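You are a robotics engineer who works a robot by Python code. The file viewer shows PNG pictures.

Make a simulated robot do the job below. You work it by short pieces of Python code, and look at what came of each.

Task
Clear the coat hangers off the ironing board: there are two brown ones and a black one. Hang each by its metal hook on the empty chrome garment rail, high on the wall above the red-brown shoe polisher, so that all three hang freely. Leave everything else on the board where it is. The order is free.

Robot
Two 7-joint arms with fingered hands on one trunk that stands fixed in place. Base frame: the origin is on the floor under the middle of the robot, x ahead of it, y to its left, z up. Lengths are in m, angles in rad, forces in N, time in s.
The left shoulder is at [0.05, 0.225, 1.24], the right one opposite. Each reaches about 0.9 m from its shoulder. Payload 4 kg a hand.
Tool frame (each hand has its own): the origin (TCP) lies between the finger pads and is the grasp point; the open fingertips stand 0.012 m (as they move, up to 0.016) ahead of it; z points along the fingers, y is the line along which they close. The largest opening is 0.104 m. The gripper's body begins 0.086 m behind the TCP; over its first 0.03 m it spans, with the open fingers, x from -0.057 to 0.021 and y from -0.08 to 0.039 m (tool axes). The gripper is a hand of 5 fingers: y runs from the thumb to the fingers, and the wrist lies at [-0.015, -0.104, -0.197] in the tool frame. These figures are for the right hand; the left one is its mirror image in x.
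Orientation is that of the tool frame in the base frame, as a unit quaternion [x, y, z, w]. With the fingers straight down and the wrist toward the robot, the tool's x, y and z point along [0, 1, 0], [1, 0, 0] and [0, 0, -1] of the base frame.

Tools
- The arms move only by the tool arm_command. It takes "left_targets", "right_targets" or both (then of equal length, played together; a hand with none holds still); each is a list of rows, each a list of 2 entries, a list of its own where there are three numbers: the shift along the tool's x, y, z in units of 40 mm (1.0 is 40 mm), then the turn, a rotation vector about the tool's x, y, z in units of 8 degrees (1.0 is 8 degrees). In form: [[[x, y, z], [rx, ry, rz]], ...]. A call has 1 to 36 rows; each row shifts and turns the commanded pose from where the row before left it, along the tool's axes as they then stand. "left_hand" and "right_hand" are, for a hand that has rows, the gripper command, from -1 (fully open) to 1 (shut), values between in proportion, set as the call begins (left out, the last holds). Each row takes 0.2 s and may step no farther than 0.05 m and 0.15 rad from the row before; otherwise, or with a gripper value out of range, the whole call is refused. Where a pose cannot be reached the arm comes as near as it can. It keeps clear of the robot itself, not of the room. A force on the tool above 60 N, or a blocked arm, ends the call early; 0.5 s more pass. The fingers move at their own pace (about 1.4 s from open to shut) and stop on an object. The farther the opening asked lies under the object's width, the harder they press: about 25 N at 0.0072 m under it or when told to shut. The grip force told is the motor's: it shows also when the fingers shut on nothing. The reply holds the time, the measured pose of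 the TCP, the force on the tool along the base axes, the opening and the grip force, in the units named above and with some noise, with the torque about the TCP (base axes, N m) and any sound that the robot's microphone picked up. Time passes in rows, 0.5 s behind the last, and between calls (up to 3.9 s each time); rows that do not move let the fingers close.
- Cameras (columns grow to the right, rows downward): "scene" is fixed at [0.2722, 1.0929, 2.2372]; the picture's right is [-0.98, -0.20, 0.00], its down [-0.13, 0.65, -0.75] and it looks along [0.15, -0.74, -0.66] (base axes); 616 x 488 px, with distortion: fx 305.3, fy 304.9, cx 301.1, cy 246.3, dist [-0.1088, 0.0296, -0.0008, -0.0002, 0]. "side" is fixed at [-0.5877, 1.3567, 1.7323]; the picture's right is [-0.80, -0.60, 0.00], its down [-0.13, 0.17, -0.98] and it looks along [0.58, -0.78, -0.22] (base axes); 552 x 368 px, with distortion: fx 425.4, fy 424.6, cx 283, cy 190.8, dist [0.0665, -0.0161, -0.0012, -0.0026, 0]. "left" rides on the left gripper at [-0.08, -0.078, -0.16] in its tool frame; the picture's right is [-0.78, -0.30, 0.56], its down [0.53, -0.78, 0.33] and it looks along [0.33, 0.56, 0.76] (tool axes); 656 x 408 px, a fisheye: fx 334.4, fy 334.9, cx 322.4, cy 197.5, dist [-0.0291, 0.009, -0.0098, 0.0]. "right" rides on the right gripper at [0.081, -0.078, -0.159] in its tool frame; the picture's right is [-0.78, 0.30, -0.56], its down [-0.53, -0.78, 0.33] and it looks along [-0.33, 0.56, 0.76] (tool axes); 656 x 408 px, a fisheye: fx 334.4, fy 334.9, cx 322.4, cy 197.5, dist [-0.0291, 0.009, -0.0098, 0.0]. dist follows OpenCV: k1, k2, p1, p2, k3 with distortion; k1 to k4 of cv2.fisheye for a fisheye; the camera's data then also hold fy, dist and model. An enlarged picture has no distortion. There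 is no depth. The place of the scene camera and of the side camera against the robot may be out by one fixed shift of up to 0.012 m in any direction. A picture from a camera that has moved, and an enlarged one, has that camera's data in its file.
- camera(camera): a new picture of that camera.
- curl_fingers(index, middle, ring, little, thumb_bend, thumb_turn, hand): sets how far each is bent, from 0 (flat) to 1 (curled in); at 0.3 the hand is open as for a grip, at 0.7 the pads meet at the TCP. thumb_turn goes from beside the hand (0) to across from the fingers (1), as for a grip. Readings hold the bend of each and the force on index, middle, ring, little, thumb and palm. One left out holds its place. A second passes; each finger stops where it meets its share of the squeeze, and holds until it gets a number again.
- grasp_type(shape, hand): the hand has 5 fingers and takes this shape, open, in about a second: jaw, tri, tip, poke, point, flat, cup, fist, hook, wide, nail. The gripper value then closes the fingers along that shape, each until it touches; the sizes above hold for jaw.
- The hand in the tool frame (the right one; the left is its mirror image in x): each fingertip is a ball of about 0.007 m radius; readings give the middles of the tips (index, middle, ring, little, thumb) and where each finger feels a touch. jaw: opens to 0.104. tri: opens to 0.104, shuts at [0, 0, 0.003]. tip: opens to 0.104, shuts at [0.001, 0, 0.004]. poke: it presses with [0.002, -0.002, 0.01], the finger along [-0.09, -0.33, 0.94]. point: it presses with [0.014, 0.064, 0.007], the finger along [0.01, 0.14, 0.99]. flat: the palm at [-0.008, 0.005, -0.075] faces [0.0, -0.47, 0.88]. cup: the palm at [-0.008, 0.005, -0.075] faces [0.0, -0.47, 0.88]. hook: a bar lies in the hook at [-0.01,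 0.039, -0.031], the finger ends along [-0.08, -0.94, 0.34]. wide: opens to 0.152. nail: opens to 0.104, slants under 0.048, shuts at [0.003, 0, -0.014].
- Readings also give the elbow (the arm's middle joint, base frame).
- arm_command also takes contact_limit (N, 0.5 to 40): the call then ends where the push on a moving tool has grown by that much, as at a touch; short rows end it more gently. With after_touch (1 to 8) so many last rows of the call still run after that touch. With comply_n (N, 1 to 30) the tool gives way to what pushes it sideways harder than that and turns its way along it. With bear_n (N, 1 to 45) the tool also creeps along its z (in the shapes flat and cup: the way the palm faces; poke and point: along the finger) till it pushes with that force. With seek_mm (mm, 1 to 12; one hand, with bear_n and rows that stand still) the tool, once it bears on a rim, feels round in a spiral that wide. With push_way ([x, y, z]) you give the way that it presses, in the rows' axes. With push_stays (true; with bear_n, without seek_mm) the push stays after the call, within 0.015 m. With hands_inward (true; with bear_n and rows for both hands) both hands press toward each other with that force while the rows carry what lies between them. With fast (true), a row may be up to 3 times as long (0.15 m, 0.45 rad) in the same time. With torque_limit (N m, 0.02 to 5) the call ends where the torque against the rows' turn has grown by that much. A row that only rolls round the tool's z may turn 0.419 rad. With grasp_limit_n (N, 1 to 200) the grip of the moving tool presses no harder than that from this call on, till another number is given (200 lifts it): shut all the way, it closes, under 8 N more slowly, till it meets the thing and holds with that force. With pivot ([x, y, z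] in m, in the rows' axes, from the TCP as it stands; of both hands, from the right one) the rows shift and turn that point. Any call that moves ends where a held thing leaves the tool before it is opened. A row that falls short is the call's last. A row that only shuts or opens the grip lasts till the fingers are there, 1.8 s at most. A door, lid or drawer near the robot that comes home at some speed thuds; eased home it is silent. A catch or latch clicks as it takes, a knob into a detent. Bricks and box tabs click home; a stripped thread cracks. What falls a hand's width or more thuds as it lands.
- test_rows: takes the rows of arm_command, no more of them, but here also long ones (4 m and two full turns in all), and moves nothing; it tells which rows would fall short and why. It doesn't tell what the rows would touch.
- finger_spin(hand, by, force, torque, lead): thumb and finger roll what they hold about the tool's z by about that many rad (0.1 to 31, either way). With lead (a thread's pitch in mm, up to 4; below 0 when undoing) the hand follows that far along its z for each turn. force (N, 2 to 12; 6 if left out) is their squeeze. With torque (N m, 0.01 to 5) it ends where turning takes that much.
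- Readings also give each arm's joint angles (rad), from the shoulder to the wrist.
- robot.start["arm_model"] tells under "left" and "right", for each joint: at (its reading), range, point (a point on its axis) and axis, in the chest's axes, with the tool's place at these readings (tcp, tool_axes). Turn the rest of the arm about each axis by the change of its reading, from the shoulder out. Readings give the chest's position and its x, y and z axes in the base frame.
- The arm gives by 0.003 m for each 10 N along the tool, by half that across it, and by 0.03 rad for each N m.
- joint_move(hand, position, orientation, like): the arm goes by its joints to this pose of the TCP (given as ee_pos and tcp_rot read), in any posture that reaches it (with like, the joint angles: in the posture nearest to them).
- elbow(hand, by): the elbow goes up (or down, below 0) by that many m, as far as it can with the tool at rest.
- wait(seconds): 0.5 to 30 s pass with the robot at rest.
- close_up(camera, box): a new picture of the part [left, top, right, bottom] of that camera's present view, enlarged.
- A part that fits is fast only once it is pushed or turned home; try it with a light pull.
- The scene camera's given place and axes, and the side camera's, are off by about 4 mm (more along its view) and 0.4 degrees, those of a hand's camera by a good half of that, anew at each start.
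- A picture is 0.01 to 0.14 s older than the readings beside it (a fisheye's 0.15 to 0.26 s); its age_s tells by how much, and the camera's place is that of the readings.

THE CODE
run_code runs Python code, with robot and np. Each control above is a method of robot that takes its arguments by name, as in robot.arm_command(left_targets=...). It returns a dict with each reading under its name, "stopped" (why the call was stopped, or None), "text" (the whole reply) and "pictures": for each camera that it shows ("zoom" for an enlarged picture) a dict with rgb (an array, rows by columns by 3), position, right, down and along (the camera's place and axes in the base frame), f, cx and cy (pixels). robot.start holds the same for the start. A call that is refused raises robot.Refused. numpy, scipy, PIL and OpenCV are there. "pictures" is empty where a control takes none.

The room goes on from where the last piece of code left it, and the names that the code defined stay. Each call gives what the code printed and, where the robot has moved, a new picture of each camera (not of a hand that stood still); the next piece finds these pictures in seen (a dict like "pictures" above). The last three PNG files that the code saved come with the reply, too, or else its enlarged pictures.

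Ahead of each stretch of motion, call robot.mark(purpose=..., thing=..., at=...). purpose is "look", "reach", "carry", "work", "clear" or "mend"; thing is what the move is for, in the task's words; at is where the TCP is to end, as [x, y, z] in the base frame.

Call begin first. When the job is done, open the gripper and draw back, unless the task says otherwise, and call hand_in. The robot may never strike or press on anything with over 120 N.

Request:
begin()

```text
The code runs in /workdir/runs/start0.
time: 0.0
left_ee_pos: [0.5387, 0.2249, 1.4429]
left_tcp_rot: [0.707, 0.707, 0.0, -0.001]
left_force: [-0.2, -0.1, 0.2]
left_ft_torque: [-0.05, -0.01, -0.01]
left_finger_gap: 0.1035
left_grasp_force: 0.0
left_shape: jaw
left_bend: [0.3, 0.3, 0.3, 0.3, 0.3, 0.97]
left_finger forces: [0.0, 0.0, 0.0, 0.0, 0.1, 0.0]
left_fingertips: [[-0.0056, 0.0568, 0.003], [0.0104, 0.0587, 0.0047], [0.0281, 0.0605, 0.0003], [0.0432, 0.0565, -0.0183], [0.0002, -0.0594, 0.0022]]
left_joint angles: [2.292, 0.677, -1.429, 1.356, -1.553, 1.766, -2.457]
left_elbow: [0.2615, 0.428, 1.4273]
right_ee_pos: [0.5386, -0.2255, 1.4436]
right_tcp_rot: [0.707, 0.707, 0.0, -0.001]
right_force: [0.3, -0.3, 0.3]
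right_ft_torque: [0.01, 0.02, -0.01]
right_finger_gap: 0.1039
right_grasp_force: 0.0
right_shape: jaw
right_bend: [0.3, 0.3, 0.3, 0.3, 0.3, 0.97]
right_finger forces: [0.0, 0.1, 0.0, 0.0, 0.0, 0.0]
right_fingertips: [[0.0059, 0.0578, 0.0031], [-0.0113, 0.059, 0.0045], [-0.0287, 0.0589, 0.0002], [-0.0438, 0.0566, -0.0181], [-0.0003, -0.0592, 0.0017]]
right_joint angles: [2.154, 0.651, -1.201, 1.356, 1.447, -1.883, 0.679]
right_elbow: [0.2896, -0.4217, 1.4038]
chest position: [-0.0002, -0.0001, 1.2405]
chest axes: [[1.0, 0.0, 0.0], [0.0, 1.0, 0.0], [0.0, 0.0, 1.0]]
at 0 s; pictures: scene, right, left, side
```

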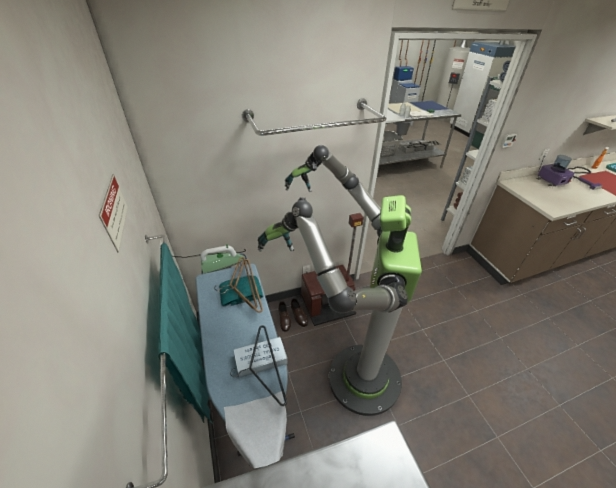

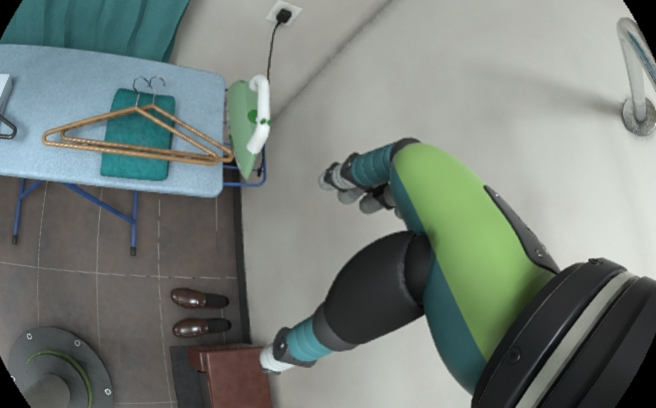

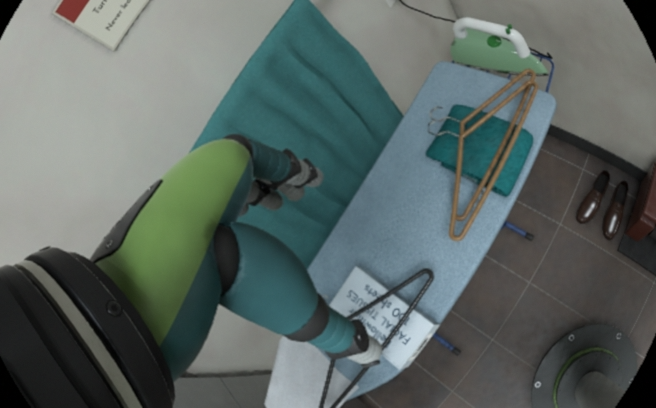

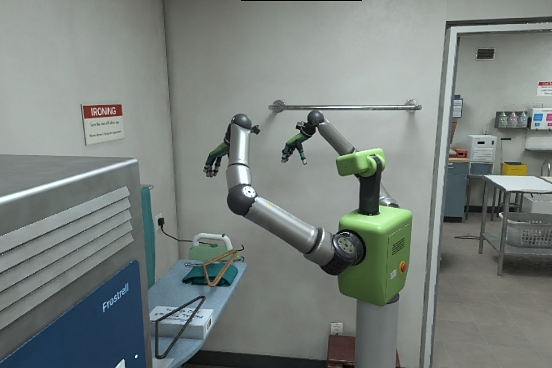

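```python
import cv2, json
from PIL import Image
print(robot.start.keys())
for k,v in robot.start['pictures'].items():
    print(k,{a:(b if a!='rgb' else b.shape) for a,b in v.items()})
print(json.dumps(robot.start['arm_model'],default=lambda x:np.array(x).tolist()))
Z={}
def zoom(name,cam,box,save=True):
    r=robot.close_up(camera=cam,box=box)
    p=r['pictures']['zoom']; Z[name]=p
    if save: Image.fromarray(p['rgb']).save(name+'.png')
    print(name,{a:(b if a!='rgb' else b.shape) for a,b in p.items()})
    return p
zoom('s_brown','scene',[195,240,295,320])
zoom('s_black','scene',[205,315,325,415])
zoom('s_rail','scene',[230,80,400,160])
```

```text
dict_keys(['stopped', 'text', 'time', 'left_ee_pos', 'left_tcp_rot', 'left_force', 'left_ft_torque', 'left_finger_gap', 'left_grasp_force', 'left_shape', 'left_bend', 'left_finger forces', 'left_fingertips', 'left_joint angles', 'left_elbow', 'right_ee_pos', 'right_tcp_rot', 'right_force', 'right_ft_torque', 'right_finger_gap', 'right_grasp_force', 'right_shape', 'right_bend', 'right_finger forces', 'right_fingertips', 'right_joint angles', 'right_elbow', 'chest position', 'chest axes', 'pictures', 'arm_model'])
scene {'position': array([0.2722, 1.0929, 2.2372]), 'right': array([-0.9805, -0.1963,  0.    ]), 'down': array([-0.1292,  0.6452, -0.753 ]), 'along': array([ 0.1479, -0.7384, -0.658 ]), 'f': 305.3, 'cx': 301.1, 'cy': 246.3, 'fy': 304.9, 'dist': array([-0.1088,  0.0296, -0.0008, -0.0002,  0.    ]), 'model': 'radial', 'age_s': 0.023, 'rgb': (488, 616, 3)}
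right {'position': array([ 0.4607, -0.1443,  1.601 ]), 'right': array([ 0.295 , -0.7781,  0.5545]), 'down': array([-0.7778, -0.5327, -0.3337]), 'along': array([ 0.555 , -0.3328, -0.7623]), 'f': 334.4, 'cx': 322.4, 'cy': 197.5, 'fy': 334.9, 'dist': array([-0.0291,  0.009 , -0.0098,  0.    ]), 'model': 'fisheye', 'age_s': 0.21, 'rgb': (408, 656, 3)}
left {'position': array([0.4596, 0.1458, 1.6027]), 'right': array([-0.2957, -0.7757, -0.5575]), 'down': array([-0.7766,  0.535 , -0.3326]), 'along': array([ 0.5562,  0.3346, -0.7607]), 'f': 334.4, 'cx': 322.4, 'cy': 197.5, 'fy': 334.9, 'dist': array([-0.0291,  0.009 , -0.0098,  0.    ]), 'model': 'fisheye', 'age_s': 0.211, 'rgb': (408, 656, 3)}
side {'position': array([-0.5877,  1.3567,  1.7323]), 'right': array([-0.8009, -0.5988,  0.    ]), 'down': array([-0.13  ,  0.1739, -0.9762]), 'along': array([ 0.5845, -0.7818, -0.2171]), 'f': 425.4, 'cx': 283.0, 'cy': 190.8, 'fy': 424.6, 'dist': array([ 0.0665, -0.0161, -0.0012, -0.0026,  0.    ]), 'model': 'radial', 'age_s': 0.023, 'rgb': (368, 552, 3)}
{"left": {"at": [2.29144, 0.67789, -1.4303, 1.35612, -1.55299, 1.76627, -2.45725], "range": [[-1.15192, 2.96706], [-0.40143, 2.56563], [-2.56563, 2.56563], [0.03491, 2.51327], [-2.86234, 2.86234], [-2.00713, 2.00713], [-3.00197, 3.00197]], "point": [[0.05, 0.155, 0.0], [0.05, 0.225, 0.0], [0.1115, 0.2909, 0.054], [0.2623, 0.4291, 0.1902], [0.324, 0.3792, 0.2627], [0.434, 0.2401, 0.4002], [0.4671, 0.2401, 0.3563]], "axis": [[0.0, -1.0, 0.0], [-0.6598, 0.0, 0.7514], [-0.5853, -0.6272, -0.5139], [0.7193, -0.1091, -0.6861], [-0.4903, 0.6199, -0.6127], [0.5049, 0.775, 0.3801], [-0.6016, 0.0002, 0.7988]], "slides": [false, false, false, false, false, false, false], "tcp": [0.5384, 0.225, 0.2029], "tool_axes": [[-0.0001, 1.0, -0.0003], [1.0, 0.0001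, -0.0002], [-0.0002, -0.0003, -1.0]]}, "right": {"at": [2.15426, 0.65031, -1.20044, 1.35595, 1.44723, -1.88391, 0.67823], "range": [[-1.15192, 2.96706], [-0.40143, 2.56563], [-2.56563, 2.56563], [0.03491, 2.51327], [-2.86234, 2.86234], [-2.00713, 2.00713], [-3.00197, 3.00197]], "point": [[0.05, -0.155, 0.0], [0.05, -0.225, 0.0], [0.1198, -0.2886, 0.046], [0.2879, -0.422, 0.1657], [0.3427, -0.3741, 0.2448], [0.4341, -0.2404, 0.4001], [0.4672, -0.2404, 0.3562]], "axis": [[0.0, -1.0, 0.0], [0.5509, 0.0, -0.8346], [0.6643, -0.6054, 0.4384], [-0.6964, -0.288, 0.6574], [0.407, 0.5959, 0.6923], [0.5009, -0.7794, 0.3764], [0.6013, 0.0005, -0.799]], "slides": [false, false, false, false, false, false, false], "tcp": [0.5384, -0.2252, 0.2028], "tool_axes": [[0.0006, 1.0, 0.0011], [1.0, -0.0006, -0.0006], [-0.0006, 0.0011, -1.0]]}}
s_brown {'position': array([0.2722, 1.0929, 2.2372]), 'right': array([-0.9805, -0.1963,  0.    ]), 'down': array([-0.1292,  0.6452, -0.753 ]), 'along': array([ 0.1479, -0.7384, -0.658 ]), 'f': 1821.6, 'cx': 649.0, 'cy': 37.9, 'age_s': 0.023, 'rgb': (488, 616, 3)}
s_black {'position': array([0.2722, 1.0929, 2.2372]), 'right': array([-0.9805, -0.1963,  0.    ]), 'down': array([-0.1292,  0.6452, -0.753 ]), 'along': array([ 0.1479, -0.7384, -0.658 ]), 'f': 1386.2, 'cx': 479.6, 'cy': -314.6, 'age_s': 0.023, 'rgb': (488, 616, 3)}
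s_rail {'position': array([0.2722, 1.0929, 2.2372]), 'right': array([-0.9805, -0.1963,  0.    ]), 'down': array([-0.1292,  0.6452, -0.753 ]), 'along': array([ 0.1479, -0.7384, -0.658 ]), 'f': 1063.4, 'cx': 256.6, 'cy': 697.6, 'age_s': 0.023, 'rgb': (488, 616, 3)}
at 0 s; pictures: s_brown.png, s_black.png, s_rail.png
```

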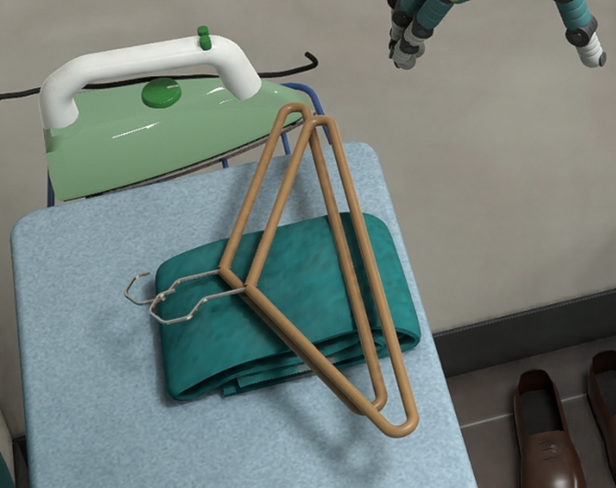

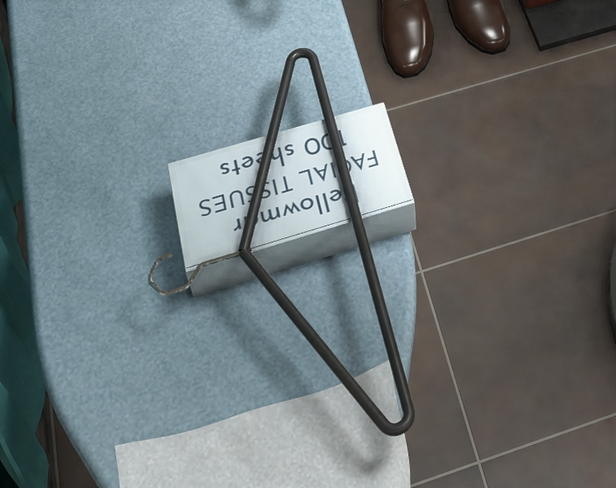

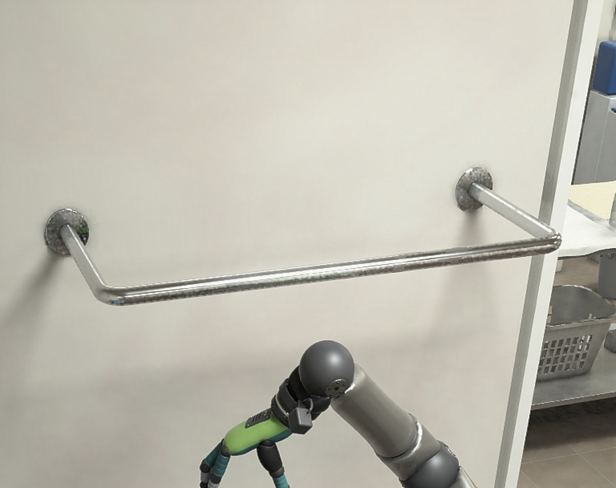

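```python
zoom('r_brown','right',[30,55,250,200])
zoom('l_brown','left',[400,55,580,255])
zoom('l_black','left',[280,250,460,408])
```

```text
r_brown {'position': array([ 0.4607, -0.1443,  1.601 ]), 'right': array([ 0.295 , -0.7781,  0.5545]), 'down': array([-0.7778, -0.5327, -0.3337]), 'along': array([ 0.555 , -0.3328, -0.7623]), 'f': 552.2, 'cx': 777.5, 'cy': 514.1, 'age_s': 0.21, 'rgb': (656, 656, 3)}
l_brown {'position': array([0.4596, 0.1458, 1.6027]), 'right': array([-0.2957, -0.7757, -0.5575]), 'down': array([-0.7766,  0.535 , -0.3326]), 'along': array([ 0.5562,  0.3346, -0.7607]), 'f': 757.3, 'cx': -180.5, 'cy': 473.3, 'age_s': 0.211, 'rgb': (656, 656, 3)}
l_black {'position': array([0.4596, 0.1458, 1.6027]), 'right': array([-0.2957, -0.7757, -0.5575]), 'down': array([-0.7766,  0.535 , -0.3326]), 'along': array([ 0.5562,  0.3346, -0.7607]), 'f': 973.7, 'cx': 145.6, 'cy': -139.4, 'age_s': 0.211, 'rgb': (656, 656, 3)}
at 0 s; pictures: r_brown.png, l_brown.png, l_black.png
```

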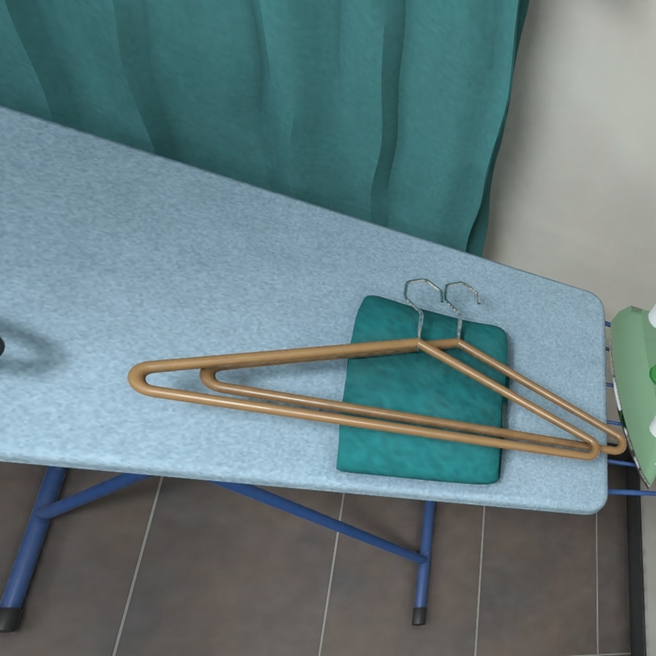

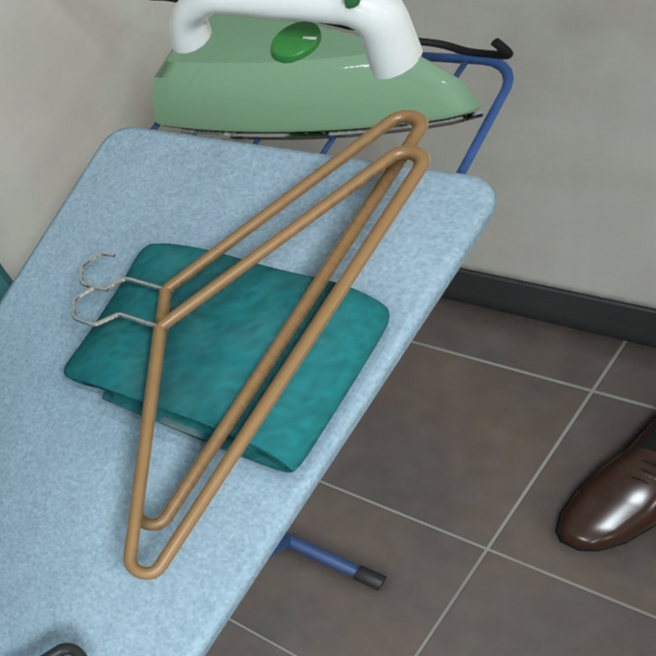

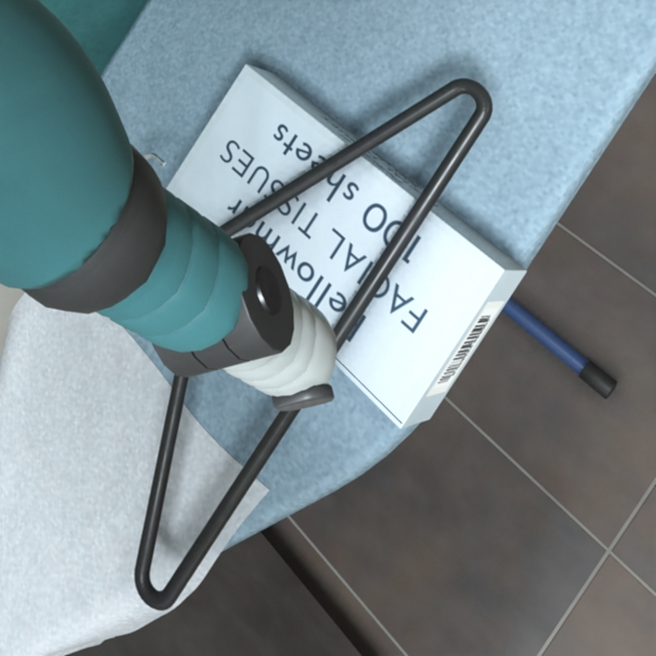

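```python
zoom('d_brown','side',[170,230,262,295])
zoom('d_black','side',[135,285,235,365])
zoom('d_rail','side',[260,65,430,150])
```

```text
d_brown {'position': array([-0.5877,  1.3567,  1.7323]), 'right': array([-0.8009, -0.5988,  0.    ]), 'down': array([-0.13  ,  0.1739, -0.9762]), 'along': array([ 0.5845, -0.7818, -0.2171]), 'f': 2435.9, 'cx': 656.8, 'cy': -223.6, 'age_s': 0.023, 'rgb': (372, 552, 3)}
d_black {'position': array([-0.5877,  1.3567,  1.7323]), 'right': array([-0.8009, -0.5988,  0.    ]), 'down': array([-0.13  ,  0.1739, -0.9762]), 'along': array([ 0.5845, -0.7818, -0.2171]), 'f': 1995.1, 'cx': 729.5, 'cy': -437.8, 'age_s': 0.023, 'rgb': (372, 552, 3)}
d_rail {'position': array([-0.5877,  1.3567,  1.7323]), 'right': array([-0.8009, -0.5988,  0.    ]), 'down': array([-0.13  ,  0.1739, -0.9762]), 'along': array([ 0.5845, -0.7818, -0.2171]), 'f': 1388.3, 'cx': 74.8, 'cy': 456.3, 'age_s': 0.023, 'rgb': (372, 552, 3)}
at 0 s; pictures: d_brown.png, d_black.png, d_rail.png
```

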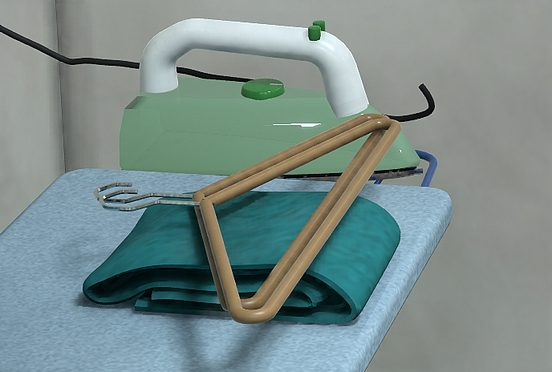

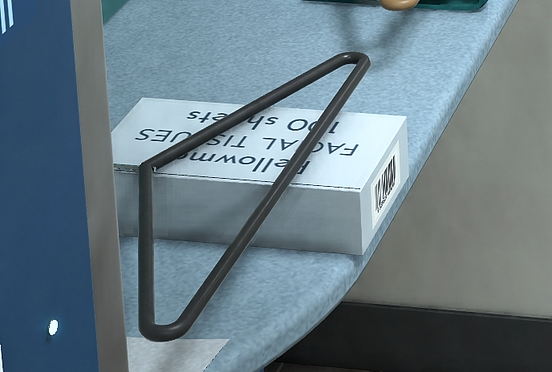

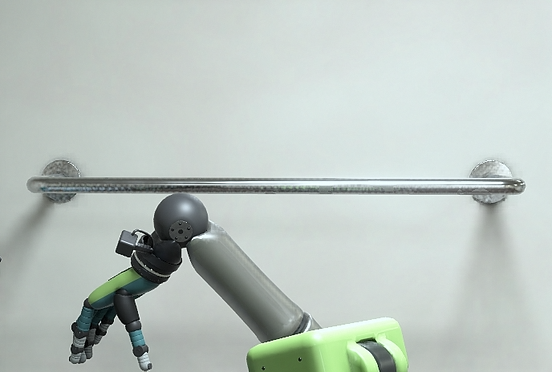

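```python
np.set_printoptions(precision=4,suppress=True,linewidth=160)
def ray(p,uv):
    u,v=uv
    f=p['f']; fy=p.get('fy',f)
    if 'dist' in p:
        K=np.array([[f,0,p['cx']],[0,fy,p['cy']],[0,0,1.]])
        pt=np.array([[[u,v]]],float)
        if p['model']=='fisheye': x,y=cv2.fisheye.undistortPoints(pt,K,np.array(p['dist'],float))[0,0]
        else: x,y=cv2.undistortPoints(pt,K,np.array(p['dist'],float))[0,0]
    else: x,y=(u-p['cx'])/f,(v-p['cy'])/fy
    d=x*np.array(p['right'])+y*np.array(p['down'])+np.array(p['along'])
    return np.array(p['position']),d/np.linalg.norm(d)
def proj(p,P):
    P=np.atleast_2d(P)-np.array(p['position'])
    C=np.c_[P@p['right'],P@p['down'],P@p['along']]
    f=p['f']; fy=p.get('fy',f)
    if 'dist' in p:
        K=np.array([[f,0,p['cx']],[0,fy,p['cy']],[0,0,1.]])
        if p['model']=='fisheye':
            r=np.hypot(C[:,0],C[:,1]); th=np.arctan2(r,C[:,2]); k=p['dist']
            td=th*(1+k[0]*th**2+k[1]*th**4+k[2]*th**6+k[3]*th**8)
            return np.c_[f*td*C[:,0]/r+p['cx'],fy*td*C[:,1]/r+p['cy']]
        return cv2.projectPoints(C[None],np.zeros(3),np.zeros(3),K,np.array(p['dist'],float))[0][:,0]
    return np.c_[f*C[:,0]/C[:,2]+p['cx'],fy*C[:,1]/C[:,2]+p['cy']]
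def tri(obs,pr=True,name=''):
    A=np.zeros((3,3));b=np.zeros(3);R_=[]
    for n,uv in obs.items():
        o,d=ray(Z[n],uv);M=np.eye(3)-np.outer(d,d);A+=M;b+=M@o;R_.append((o,M))
    P=np.linalg.solve(A,b)
    if pr: print(name,P,'res mm',[round(1000*np.linalg.norm(M@(P-o)),1) for o,M in R_])
    return P
def onz(n,uv,z):
    o,d=ray(Z[n],uv);return o+d*(z-o[2])/d[2]
tri({'s_brown':(248,289),'r_brown':(420,345),'l_brown':(162,327),'d_brown':(205,203)},name='A apex')
tri({'r_brown':(420,345),'l_brown':(162,327)},name='A apex hands')
tri({'s_brown':(223,271),'r_brown':(461,343),'l_brown':(166,290),'d_brown':(198,197)},name='B apex')
tri({'r_brown':(461,343),'l_brown':(166,290)},name='B apex hands')
tri({'s_brown':(400,432),'r_brown':(135,378),'l_brown':(143,573),'d_brown':(252,316)},name='A +y end')
tri({'s_brown':(322,120),'r_brown':(595,449),'l_brown':(417,153),'d_brown':(390,123)},name='A -y end')
tri({'s_brown':(296,107),'r_brown':(622,444),'l_brown':(415,117),'d_brown':(378,118)},name='B -y end')
tri({'s_brown':(370,411),'r_brown':(207,377),'l_brown':(150,524)},name='B +y end')
tri({'s_black':(245,252),'d_black':(147,167)},name='C apex')
tri({'s_black':(303,52),'d_black':(356,58),'l_black':(474,87)},name='C -y end')
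tri({'s_black':(397,430),'d_black':(161,333),'l_black':(156,602)},name='C +y end')
tri({'s_rail':(110,297),'d_rail':(36,186)},name='rail +x')
tri({'s_rail':(553,243),'d_rail':(518,187)},name='rail -x')
tri({'s_rail':(66,232),'d_rail':(61,181)},name='rail wall +x')
tri({'s_rail':(474,189),'d_rail':(491,182)},name='rail wall -x')
tri({'s_black':(384,103),'d_black':(407,117),'l_black':(526,270)},name='box c1')
tri({'s_black':(414,201),'d_black':(361,190),'l_black':(402,428)},name='box c2')
tri({'s_black':(168,163),'d_black':(141,98),'l_black':(247,65)},name='box c3')
tri({'s_black':(415,229),'d_black':(363,254)},name='box c2 bottom')
```

```text
A apex [0.851  0.0662 0.9492] res mm [np.float64(6.2), np.float64(5.8), np.float64(3.7), np.float64(4.9)]
A apex hands [0.8414 0.0654 0.9635] res mm [np.float64(3.4), np.float64(3.4)]
B apex [0.8887 0.0411 0.938 ] res mm [np.float64(4.7), np.float64(4.2), np.float64(3.4), np.float64(6.2)]
B apex hands [0.8813 0.0415 0.9503] res mm [np.float64(2.5), np.float64(2.5)]
A +y end [0.6627 0.1954 0.9509] res mm [np.float64(7.5), np.float64(6.7), np.float64(4.0), np.float64(6.0)]
A -y end [ 0.8562 -0.1594  0.9521] res mm [np.float64(6.5), np.float64(6.2), np.float64(4.1), np.float64(8.2)]
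B -y end [ 0.8944 -0.1848  0.94  ] res mm [np.float64(6.7), np.float64(6.2), np.float64(4.3), np.float64(7.5)]
B +y end [0.7008 0.1713 0.9401] res mm [np.float64(5.3), np.float64(6.7), np.float64(5.0)]
C apex [0.6239 0.4961 0.9343] res mm [np.float64(1.3), np.float64(1.3)]
C -y end [0.6348 0.2706 0.9362] res mm [np.float64(1.4), np.float64(4.3), np.float64(5.0)]
C +y end [0.437  0.6265 0.9344] res mm [np.float64(3.1), np.float64(0.8), np.float64(2.5)]
rail +x [ 0.7739 -0.3592  1.6713] res mm [np.float64(4.2), np.float64(4.2)]
rail -x [ 0.1494 -0.7283  1.6699] res mm [np.float64(6.1), np.float64(6.1)]
rail wall +x [ 0.9303 -0.6255  1.6703] res mm [np.float64(6.4), np.float64(6.4)]
rail wall -x [ 0.2871 -0.9885  1.6712] res mm [np.float64(5.0), np.float64(5.0)]
box c1 [0.5323 0.3035 0.9232] res mm [np.float64(2.7), np.float64(1.5), np.float64(3.7)]
box c2 [0.4744 0.4131 0.9305] res mm [np.float64(1.9), np.float64(3.1), np.float64(2.6)]
box c3 [0.7326 0.421  0.9298] res mm [np.float64(1.1), np.float64(2.7), np.float64(2.2)]
box c2 bottom [0.4767 0.4096 0.8709] res mm [np.float64(0.8), np.float64(0.8)]
at 0 s; pictures: none, as the robot has not moved
```

```python
from scipy.spatial.transform import Rotation as Ro
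S=robot.start
def pose(r,h): return np.array(r[h+'_ee_pos']),Ro.from_quat(r[h+'_tcp_rot']).as_matrix()
def tips(r,h):
    p,R=pose(r,h); return p+np.array(r[h+'_fingertips'])@R.T
def draw(p,pts=None,lines=None,name=None,sc=1,crop=None,rad=None):
    im=p['rgb'].copy()
    x0=y0=0
    if crop: x0,y0,x1,y1=crop; im=im[y0:y1,x0:x1]
    im=cv2.resize(im,None,fx=sc,fy=sc,interpolation=cv2.INTER_CUBIC)
    T=lambda q:((q-[x0,y0]+0.5)*sc-0.5)
    if pts is not None:
        for P,q in zip(np.atleast_2d(pts),T(proj(p,pts))):
            if not np.all(np.isfinite(q)) or abs(q).max()>1e4: continue
            rr=2 if rad is None else rad*p['f']*sc/((P-p['position'])@p['along'] if 'dist' not in p else np.linalg.norm(P-p['position']))
            cv2.circle(im,tuple((q*16).astype(int)),int(rr*16),(255,0,0),1,cv2.LINE_AA,4)
    if lines is not None:
        cols=[(255,0,0),(255,255,0),(255,0,255),(0,255,0),(0,0,255)]
        for i,L in enumerate(lines):
            q=T(proj(p,L)); cv2.polylines(im,[(q*16).astype(np.int32)],False,cols[i%5],1,cv2.LINE_AA,4)
    if name: Image.fromarray(im).save(name+'.png')
    return im
allt=np.r_[tips(S,'left'),tips(S,'right')]
zoom('s_hands','scene',[240,160,350,255],False)
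zoom('d_lh','side',[180,125,272,186],False)
zoom('d_rh','side',[255,115,347,176],False)
for n in ['s_hands','d_lh','d_rh']:
    draw(Z[n],allt,name=n,sc=2,rad=0.007); print(n,(proj(Z[n],allt)*2+0.5).round(0).tolist())
```

```text
s_hands {'position': array([0.2722, 1.0929, 2.2372]), 'right': array([-0.9805, -0.1963,  0.    ]), 'down': array([-0.1292,  0.6452, -0.753 ]), 'along': array([ 0.1479, -0.7384, -0.658 ]), 'f': 1547.1, 'cx': 339.5, 'cy': 443.1, 'age_s': 0.023, 'rgb': (488, 616, 3)}
d_lh {'position': array([-0.5877,  1.3567,  1.7323]), 'right': array([-0.8009, -0.5988,  0.    ]), 'down': array([-0.13  ,  0.1739, -0.9762]), 'along': array([ 0.5845, -0.7818, -0.2171]), 'f': 2567.1, 'cx': 618.0, 'cy': 398.8, 'age_s': 0.023, 'rgb': (372, 552, 3)}
d_rh {'position': array([-0.5877,  1.3567,  1.7323]), 'right': array([-0.8009, -0.5988,  0.    ]), 'down': array([-0.13  ,  0.1739, -0.9762]), 'along': array([ 0.5845, -0.7818, -0.2171]), 'f': 2553.5, 'cx': 168.0, 'cy': 457.6, 'age_s': 0.023, 'rgb': (372, 552, 3)}
s_hands [[310.0, 874.0], [294.0, 903.0], [275.0, 924.0], [269.0, 914.0], [595.0, 920.0], [559.0, 307.0], [564.0, 292.0], [572.0, 267.0], [582.0, 221.0], [792.0, 322.0]]
d_lh [[404.0, 592.0], [364.0, 603.0], [318.0, 597.0], [289.0, 547.0], [658.0, 632.0], [1225.0, 428.0], [1249.0, 427.0], [1276.0, 411.0], [1303.0, 361.0], [1485.0, 450.0]]
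d_rh [[-491.0, 710.0], [-532.0, 722.0], [-577.0, 716.0], [-606.0, 666.0], [-239.0, 750.0], [325.0, 548.0], [349.0, 546.0], [375.0, 530.0], [403.0, 481.0], [583.0, 569.0]]
at 0 s; pictures: s_hands.png, d_lh.png, d_rh.png
```

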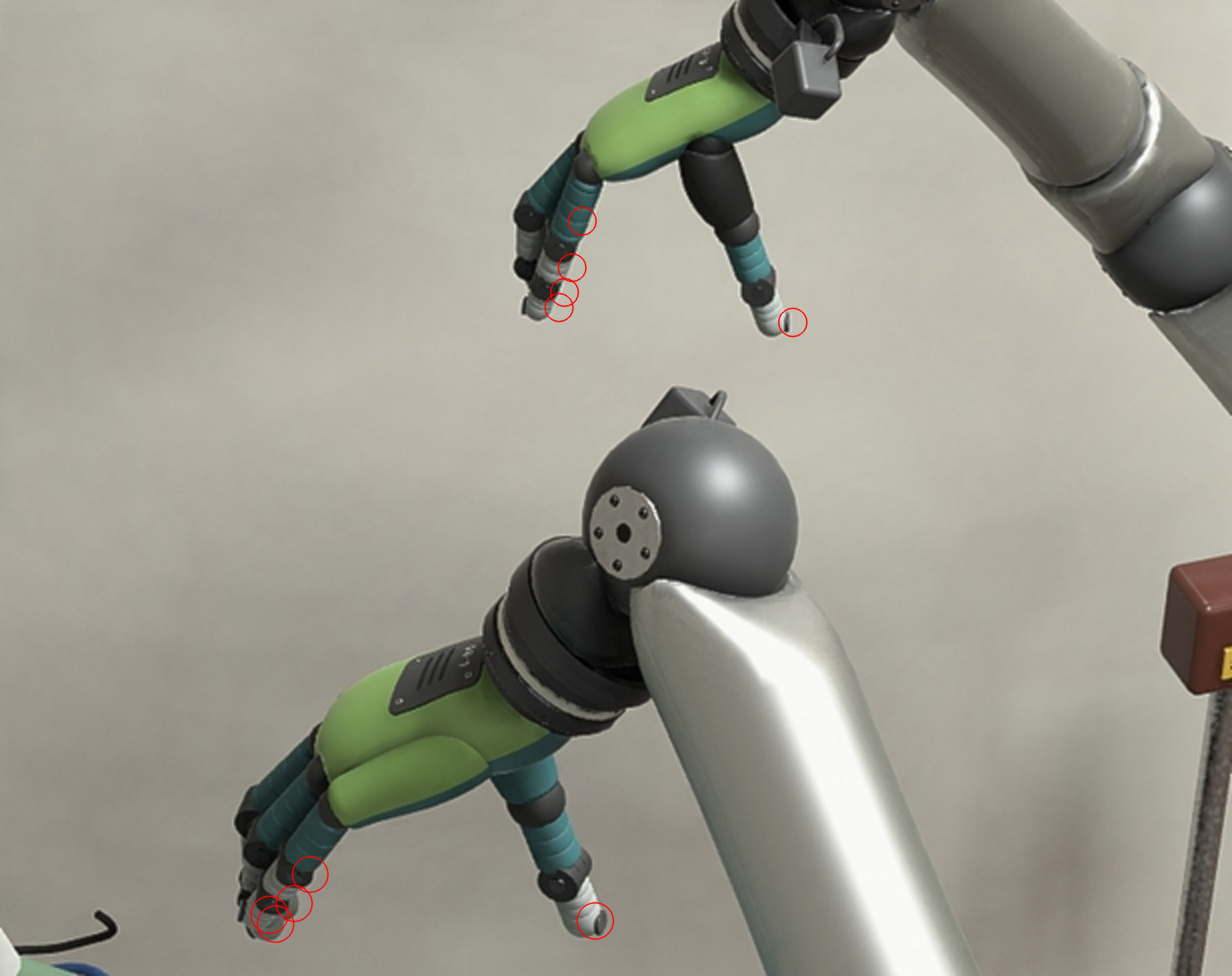

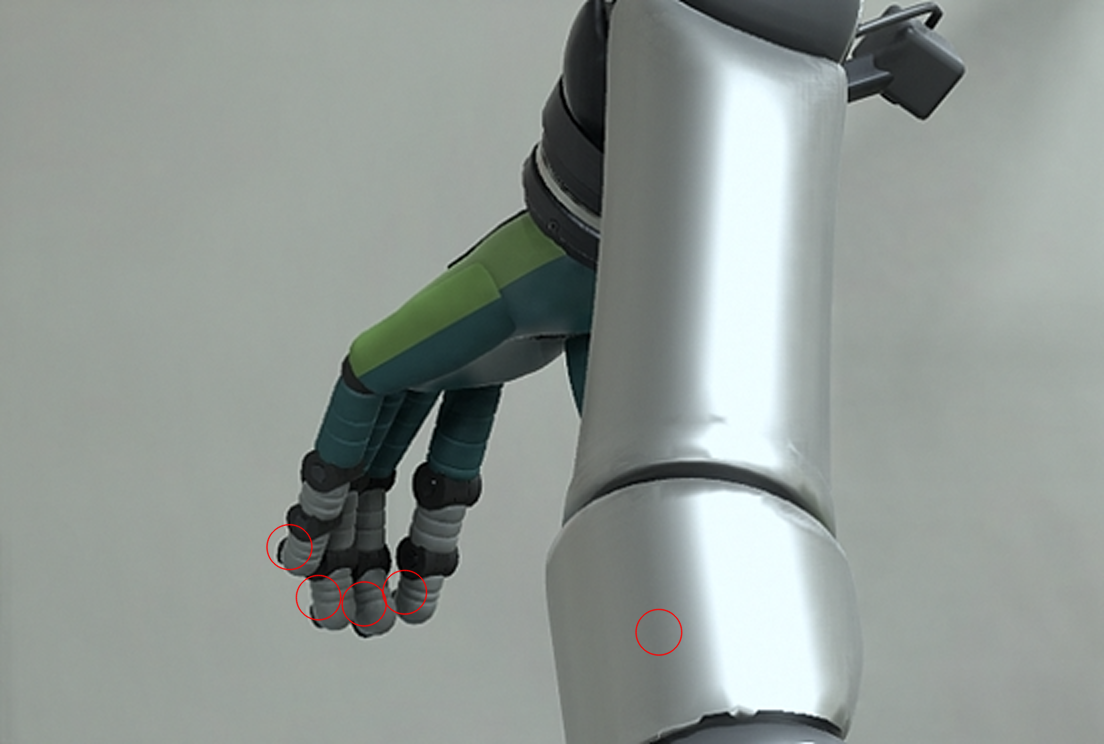

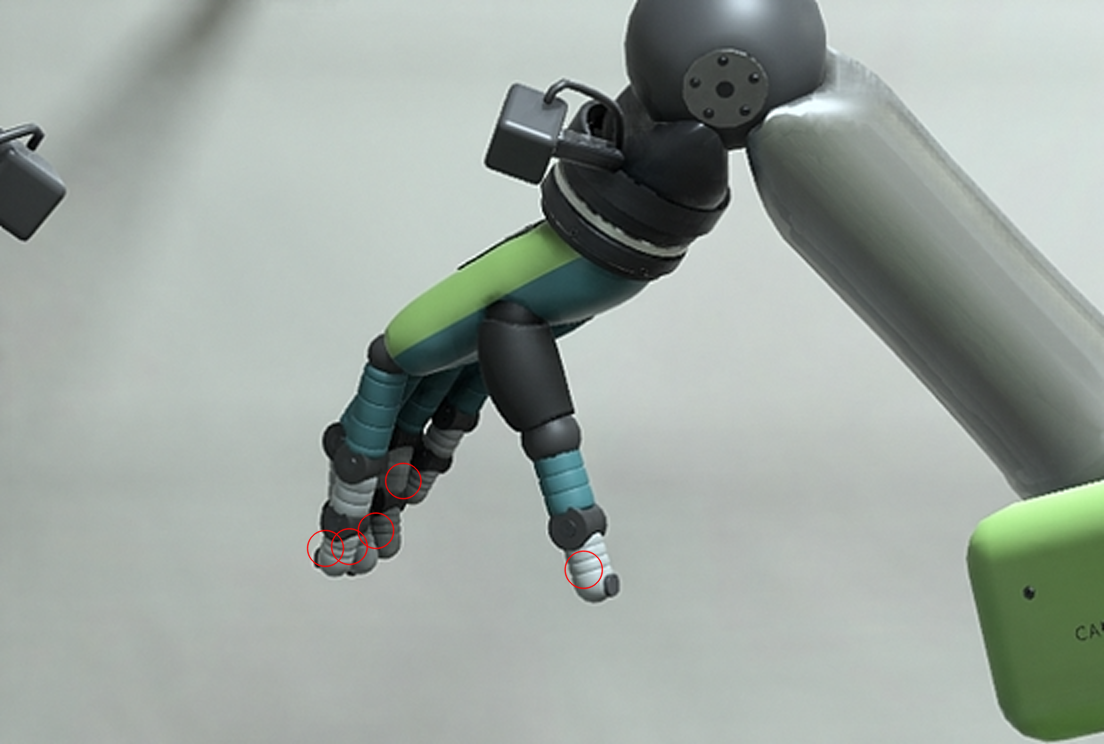

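```python
zoom('r_f','right',[240,130,440,400],False)
zoom('l_f','left',[210,130,420,400],False)
a=draw(Z['r_f'],tips(S,'right'),rad=0.007); b=draw(Z['l_f'],tips(S,'left'),rad=0.007)
Image.fromarray(np.hstack([a,b])).save('f.png')
print(proj(Z['r_f'],tips(S,'right')),proj(Z['l_f'],tips(S,'left')))
zoom('r_hook','right',[115,62,185,125],False)
zoom('l_hook','left',[412,90,482,155],False)
Image.fromarray(np.hstack([Z['r_hook']['rgb'],Z['l_hook']['rgb']])).save('h.png')
zoom('s_hookC','scene',[222,352,272,392],False)
zoom('s_hookA','scene',[205,268,255,308],False)
Image.fromarray(np.hstack([Z['s_hookA']['rgb'],Z['s_hookC']['rgb']])).save('h2.png')
```

```text
r_f {'position': array([ 0.4607, -0.1443,  1.601 ]), 'right': array([ 0.295 , -0.7781,  0.5545]), 'down': array([-0.7778, -0.5327, -0.3337]), 'along': array([ 0.555 , -0.3328, -0.7623]), 'f': 686.1, 'cx': 280.5, 'cy': 147.0, 'age_s': 0.21, 'rgb': (656, 656, 3)}
l_f {'position': array([0.4596, 0.1458, 1.6027]), 'right': array([-0.2957, -0.7757, -0.5575]), 'down': array([-0.7766,  0.535 , -0.3326]), 'along': array([ 0.5562,  0.3346, -0.7607]), 'f': 689.7, 'cx': 348.0, 'cy': 147.1, 'age_s': 0.211, 'rgb': (656, 656, 3)}
[[310.0036 110.5022]
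 [347.6176 137.6277]
 [393.7366 161.0717]
 [464.3712 173.1995]
 [197.3058 501.1838]] [[328.3284 110.0582]
 [293.1607 134.0403]
 [244.9756 153.5585]
 [175.4041 169.1419]
 [446.4293 494.7571]]
r_hook {'position': array([ 0.4607, -0.1443,  1.601 ]), 'right': array([ 0.295 , -0.7781,  0.5545]), 'down': array([-0.7778, -0.5327, -0.3337]), 'along': array([ 0.555 , -0.3328, -0.7623]), 'f': 1947.4, 'cx': 1525.0, 'cy': 1054.3, 'age_s': 0.21, 'rgb': (656, 656, 3)}
l_hook {'position': array([0.4596, 0.1458, 1.6027]), 'right': array([-0.2957, -0.7757, -0.5575]), 'down': array([-0.7766,  0.535 , -0.3326]), 'along': array([ 0.5562,  0.3346, -0.7607]), 'f': 2447.2, 'cx': -676.9, 'cy': 935.7, 'age_s': 0.211, 'rgb': (656, 656, 3)}
s_hookC {'position': array([0.2722, 1.0929, 2.2372]), 'right': array([-0.9805, -0.1963,  0.    ]), 'down': array([-0.1292,  0.6452, -0.753 ]), 'along': array([ 0.1479, -0.7384, -0.658 ]), 'f': 3430.0, 'cx': 933.0, 'cy': -1206.8, 'age_s': 0.023, 'rgb': (488, 616, 3)}
s_hookA {'position': array([0.2722, 1.0929, 2.2372]), 'right': array([-0.9805, -0.1963,  0.    ]), 'down': array([-0.1292,  0.6452, -0.753 ]), 'along': array([ 0.1479, -0.7384, -0.658 ]), 'f': 3631.0, 'cx': 1163.5, 'cy': -259.3, 'age_s': 0.023, 'rgb': (488, 616, 3)}
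at 0 s; pictures: f.png, h.png, h2.png
```

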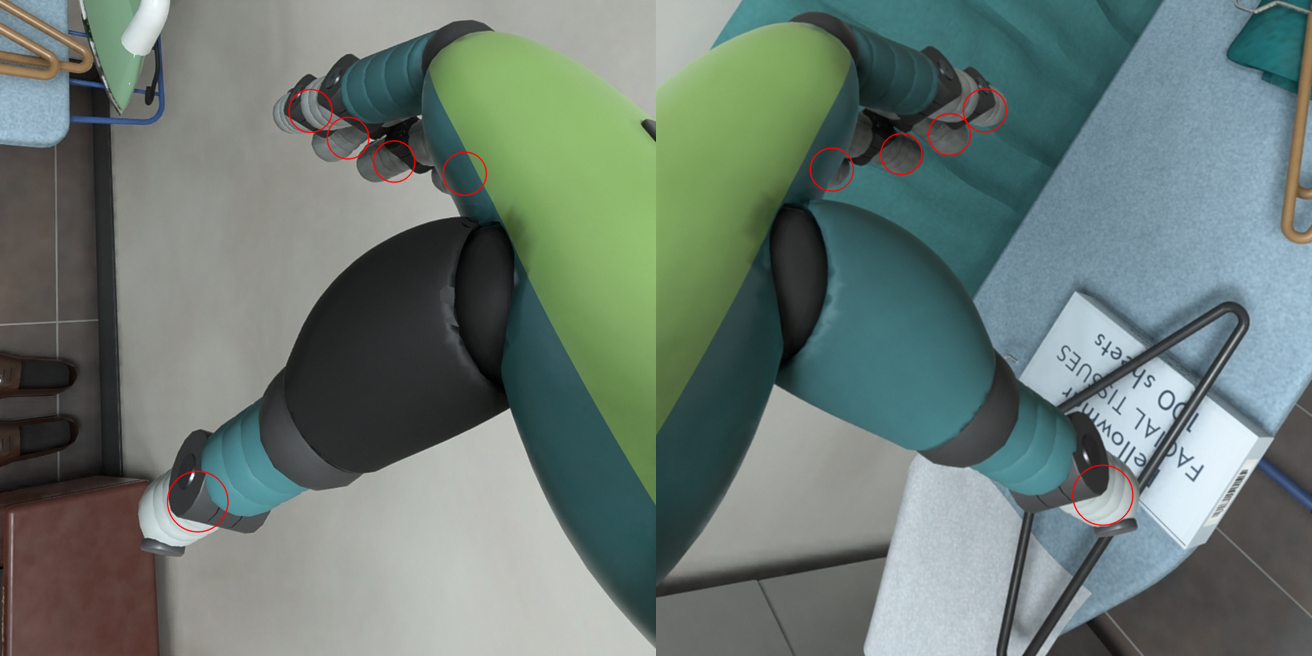

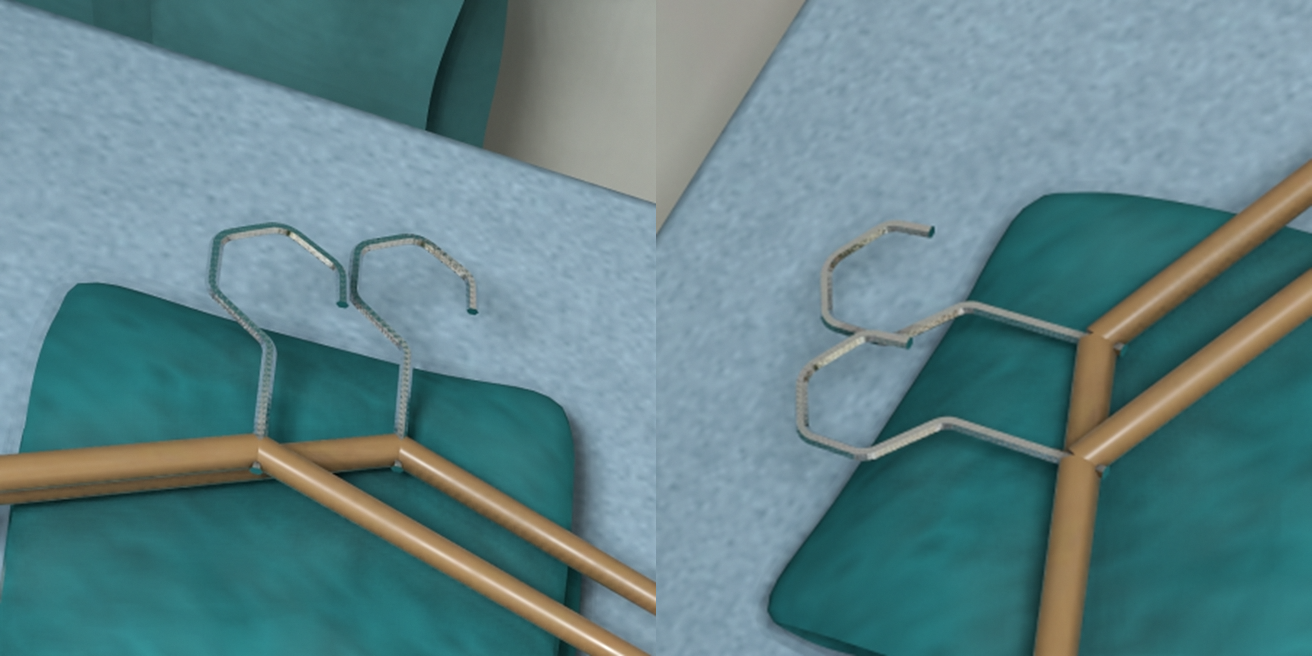

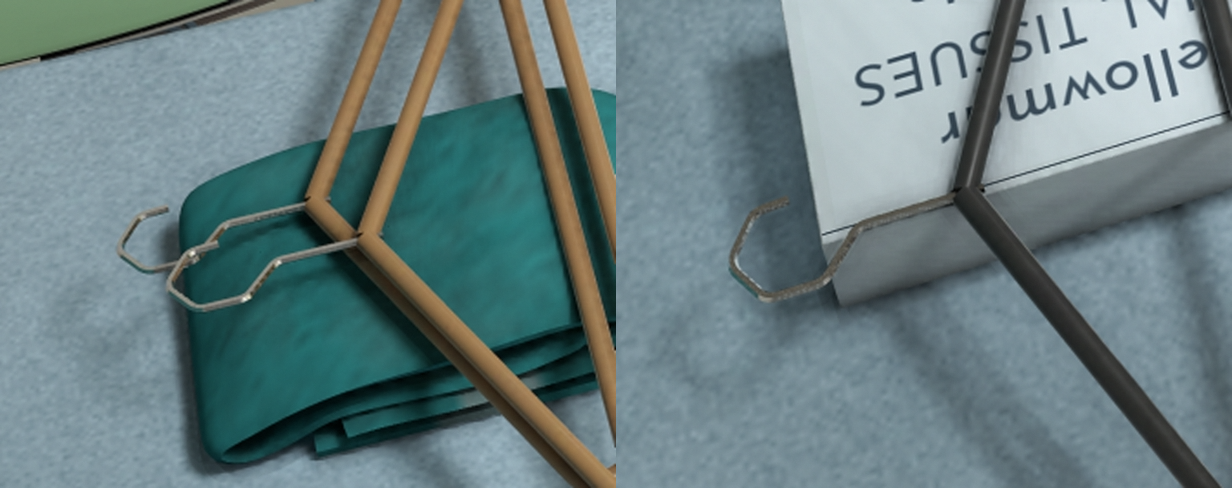

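```python
from scipy.optimize import least_squares
camof=lambda n:{'s':'scene','d':'side','r':'right','l':'left'}[n[0]]
CAMS=['scene','side','right','left']
def corr(p,c):
    A=np.c_[p['right'],p['down'],p['along']]
    U,_,Vt=np.linalg.svd(A);A=U@Vt
    A2=A@Ro.from_rotvec(c[3:]).as_matrix()
    q=dict(p);q['position']=np.array(p['position'])+A@c[:3];q['right'],q['down'],q['along']=A2.T
    return q
h2=lambda u,v:((u-0.5)/2,(v-0.5)/2)
TL,TR=tips(S,'left'),tips(S,'right')
known=[('s_hands',h2(772,321),TR[4],2),('s_hands',h2(538,306),TR[0],2),('s_hands',h2(582,919),TL[4],2),
 ('d_lh',h2(415,604),TL[0],2.5),('d_lh',h2(374,615),TL[1],2.5),('d_lh',h2(331,611),TL[2],2.5),('d_lh',h2(299,558),TL[3],2.5),
 ('d_rh',h2(333,559),TR[0],2.5),('d_rh',h2(359,557),TR[1],2.5),('d_rh',h2(385,541),TR[2],2.5),('d_rh',h2(596,583),TR[4],2.5),
 ('r_f',(293,113),TR[0],4),('r_f',(333,141),TR[1],4),('r_f',(377,160),TR[2],4),('r_f',(169,510),TR[4],4),
 ('l_f',(331,110),TL[0],4),('l_f',(292,135),TL[1],4),('l_f',(245,154),TL[2],4),('l_f',(453,492),TL[4],4)]
F={
'A0':{'r_hook':(260,453),'l_hook':(428,463),'s_hookA':(369,239),'d_brown':(205,203)},
'A1':{'r_hook':(268,347),'l_hook':(289,424),'s_hookA':(279,261)},
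'A2':{'r_hook':(214,290),'l_hook':(210,455),'s_hookA':(246,298)},
'A3':{'r_hook':(219,237),'l_hook':(147,433),'s_hookA':(197,309)},
'A4':{'r_hook':(287,229),'l_hook':(148,377),'s_hookA':(170,286)},
'A5':{'r_hook':(339,266),'l_hook':(210,335),'s_hookA':(189,255)},
'A6':{'r_hook':(342,303),'l_hook':(253,343),'s_hookA':(217,245)},
'B0':{'r_hook':(399,452),'l_hook':(447,342),'s_hookA':(316,204),'d_brown':(198,197)},
'B1':{'r_hook':(406,351),'l_hook':(312,308),'s_hookA':(225,223)},
'B3':{'r_hook':(361,248),'l_hook':(171,320),'s_hookA':(147,271)},
'B4':{'r_hook':(419,239),'l_hook':(172,265),'s_hookA':(119,251)},
'B5':{'r_hook':(470,276),'l_hook':(234,226),'s_hookA':(138,217)},
'B6':{'r_hook':(472,311),'l_hook':(275,231),'s_hookA':(166,209),'d_brown':(131,185)},
'Ap':{'s_brown':(400,432),'r_brown':(135,378),'l_brown':(143,573),'d_brown':(252,316)},
'Am':{'s_brown':(322,120),'r_brown':(595,449),'l_brown':(417,153),'d_brown':(390,123)},
'Bm':{'s_brown':(296,107),'r_brown':(622,444),'l_brown':(415,117),'d_brown':(378,118)},
'Bp':{'s_brown':(370,411),'r_brown':(207,377),'l_brown':(150,524)},
'C0':{'s_hookC':(351,195),'d_black':(147,167)},
'Cm':{'s_black':(303,52),'d_black':(356,58),'l_black':(474,87)},
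'Cp':{'s_black':(397,430),'d_black':(161,333),'l_black':(156,602)},
'railp':{'s_rail':(110,297),'d_rail':(36,186)},
'railm':{'s_rail':(553,243),'d_rail':(518,187)},
'wallp':{'s_rail':(66,232),'d_rail':(61,181)},
'wallm':{'s_rail':(474,189),'d_rail':(491,182)},
'c1':{'s_black':(384,103),'d_black':(407,117),'l_black':(526,270)},
'c2':{'s_black':(414,201),'d_black':(361,190),'l_black':(402,428)},
'c3':{'s_black':(168,163),'d_black':(141,98),'l_black':(247,65)},
'c2b':{'s_black':(415,229),'d_black':(363,254)},
'dial':{'s_brown':(161,92),'l_brown':(296,40),'d_brown':(263,86)},
}
names=list(F)
P0=np.array([tri(F[k],False) for k in names])
def res(x):
    C={c:x[6*i:6*i+6] for i,c in enumerate(CAMS)}; sh=x[24:27]; P=x[27:].reshape(-1,3)
    Q={n:corr(Z[n],C[camof(n)]) for n in Z}
    r=[]
    for n,uv,X,s in known: r+=list((proj(Q[n],X)[0]-uv)/s)
    for k,X in zip(names,P):
        for n,uv in F[k].items(): r+=list((proj(Q[n],X)[0]-uv)/(2.5 if k[-1] in 'pm' else 1.5))
    for c in CAMS:
        if c in('scene','side'):
            p=S['pictures'][c];A=np.c_[p['right'],p['down'],p['along']]
            r+=list((C[c][:3]-A.T@sh)/[.003,.003,.006])+list(C[c][3:]/.005)
        else: r+=list(C[c][:3]/[.003,.003,.004])+list(C[c][3:]/.004)
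    r+=list(sh/.006)
    return np.array(r)
sol=least_squares(res,np.r_[np.zeros(27),P0.ravel()],x_scale=0.01)
CAL={c:sol.x[6*i:6*i+6] for i,c in enumerate(CAMS)}
print(CAL,sol.x[24:27],np.sqrt(np.mean(sol.fun**2)))
PT=dict(zip(names,sol.x[27:].reshape(-1,3)))
Zraw=dict(Z)
for n in Zraw: Z[n]=corr(Zraw[n],CAL[camof(n)])
for k in names: tri(F[k],name=k)
print(sol.fun[:2*len(known)].round(1))
```

```text
{'scene': array([ 0.0009, -0.    , -0.0039, -0.0003,  0.0041,  0.0079]), 'side': array([ 0.0019, -0.0013, -0.0006,  0.0016, -0.003 , -0.0003]), 'right': array([ 0.0053, -0.0007,  0.0025, -0.0003,  0.0014,  0.0005]), 'left': array([-0.0007,  0.0004,  0.0009, -0.0004,  0.001 ,  0.0052])} [-0.0014  0.0004  0.0012] 0.664752062454337
A0 [0.8498 0.0654 0.9525] res mm [np.float64(0.4), np.float64(0.0), np.float64(0.4), np.float64(0.7)]
A1 [0.8857 0.0865 0.9531] res mm [np.float64(0.6), np.float64(0.8), np.float64(0.4)]
A2 [0.893  0.1091 0.9521] res mm [np.float64(0.1), np.float64(0.2), np.float64(0.3)]
A3 [0.9121 0.1198 0.9525] res mm [np.float64(0.3), np.float64(0.3), np.float64(0.1)]
A4 [0.9299 0.1093 0.9522] res mm [np.float64(0.7), np.float64(0.7), np.float64(0.3)]
A5 [0.9286 0.0897 0.9529] res mm [np.float64(0.7), np.float64(0.6), np.float64(0.7)]
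A6 [0.9179 0.0814 0.952 ] res mm [np.float64(0.2), np.float64(0.2), np.float64(0.1)]
B0 [0.887  0.0402 0.9409] res mm [np.float64(0.3), np.float64(0.4), np.float64(0.2), np.float64(0.3)]
B1 [0.9234 0.0611 0.9424] res mm [np.float64(0.5), np.float64(0.6), np.float64(0.9)]
B3 [0.9496 0.0942 0.9415] res mm [np.float64(0.1), np.float64(0.4), np.float64(0.3)]
B4 [0.9678 0.0843 0.9407] res mm [np.float64(0.3), np.float64(0.1), np.float64(0.4)]
B5 [0.9662 0.064  0.942 ] res mm [np.float64(0.5), np.float64(0.7), np.float64(0.2)]
B6 [0.9554 0.0557 0.9404] res mm [np.float64(0.6), np.float64(0.4), np.float64(0.7), np.float64(1.0)]
Ap [0.6635 0.1945 0.9517] res mm [np.float64(2.8), np.float64(1.3), np.float64(1.2), np.float64(1.9)]
Am [ 0.8548 -0.1601  0.9551] res mm [np.float64(0.4), np.float64(2.2), np.float64(0.8), np.float64(1.8)]
Bm [ 0.8926 -0.1853  0.9434] res mm [np.float64(0.7), np.float64(1.4), np.float64(1.2), np.float64(0.8)]
Bp [0.7012 0.1693 0.9382] res mm [np.float64(1.4), np.float64(1.4), np.float64(1.3)]
C0 [0.6216 0.4997 0.9408] res mm [np.float64(0.3), np.float64(0.3)]
Cm [0.6324 0.273  0.9412] res mm [np.float64(3.2), np.float64(1.7), np.float64(4.3)]
Cp [0.4371 0.6284 0.9376] res mm [np.float64(2.1), np.float64(0.7), np.float64(2.0)]
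railp [ 0.757  -0.3354  1.6798] res mm [np.float64(0.2), np.float64(0.2)]
railm [ 0.1389 -0.6904  1.678 ] res mm [np.float64(2.7), np.float64(2.7)]
wallp [ 0.9072 -0.5927  1.6802] res mm [np.float64(0.8), np.float64(0.8)]
wallm [ 0.2724 -0.9404  1.6805] res mm [np.float64(0.7), np.float64(0.7)]
c1 [0.5305 0.3061 0.9279] res mm [np.float64(1.8), np.float64(3.8), np.float64(4.2)]
c2 [0.4734 0.4154 0.9345] res mm [np.float64(1.0), np.float64(1.2), np.float64(2.0)]
c3 [0.7312 0.4222 0.9338] res mm [np.float64(1.5), np.float64(1.1), np.float64(0.9)]
c2b [0.4733 0.4153 0.8791] res mm [np.float64(0.2), np.float64(0.2)]
dial [ 1.0395 -0.1823  0.9426] res mm [np.float64(1.1), np.float64(0.9), np.float64(0.8)]
[ 0.3  0.2  0.5  0.6 -0.4  0.3 -0.1 -0.1  0.   0.1 -0.5 -0.4  0.1  0.1  0.5  0.1  0.1  0.1  0.2  0.1 -0.5 -0.4 -0.1 -0.2 -0.4 -0.4  0.3  0.8  0.7 -0.  -0.3
 -0.4  0.6 -0.6  0.3 -0.3 -0.4  0.5]
at 0 s; pictures: none, as the robot has not moved
```

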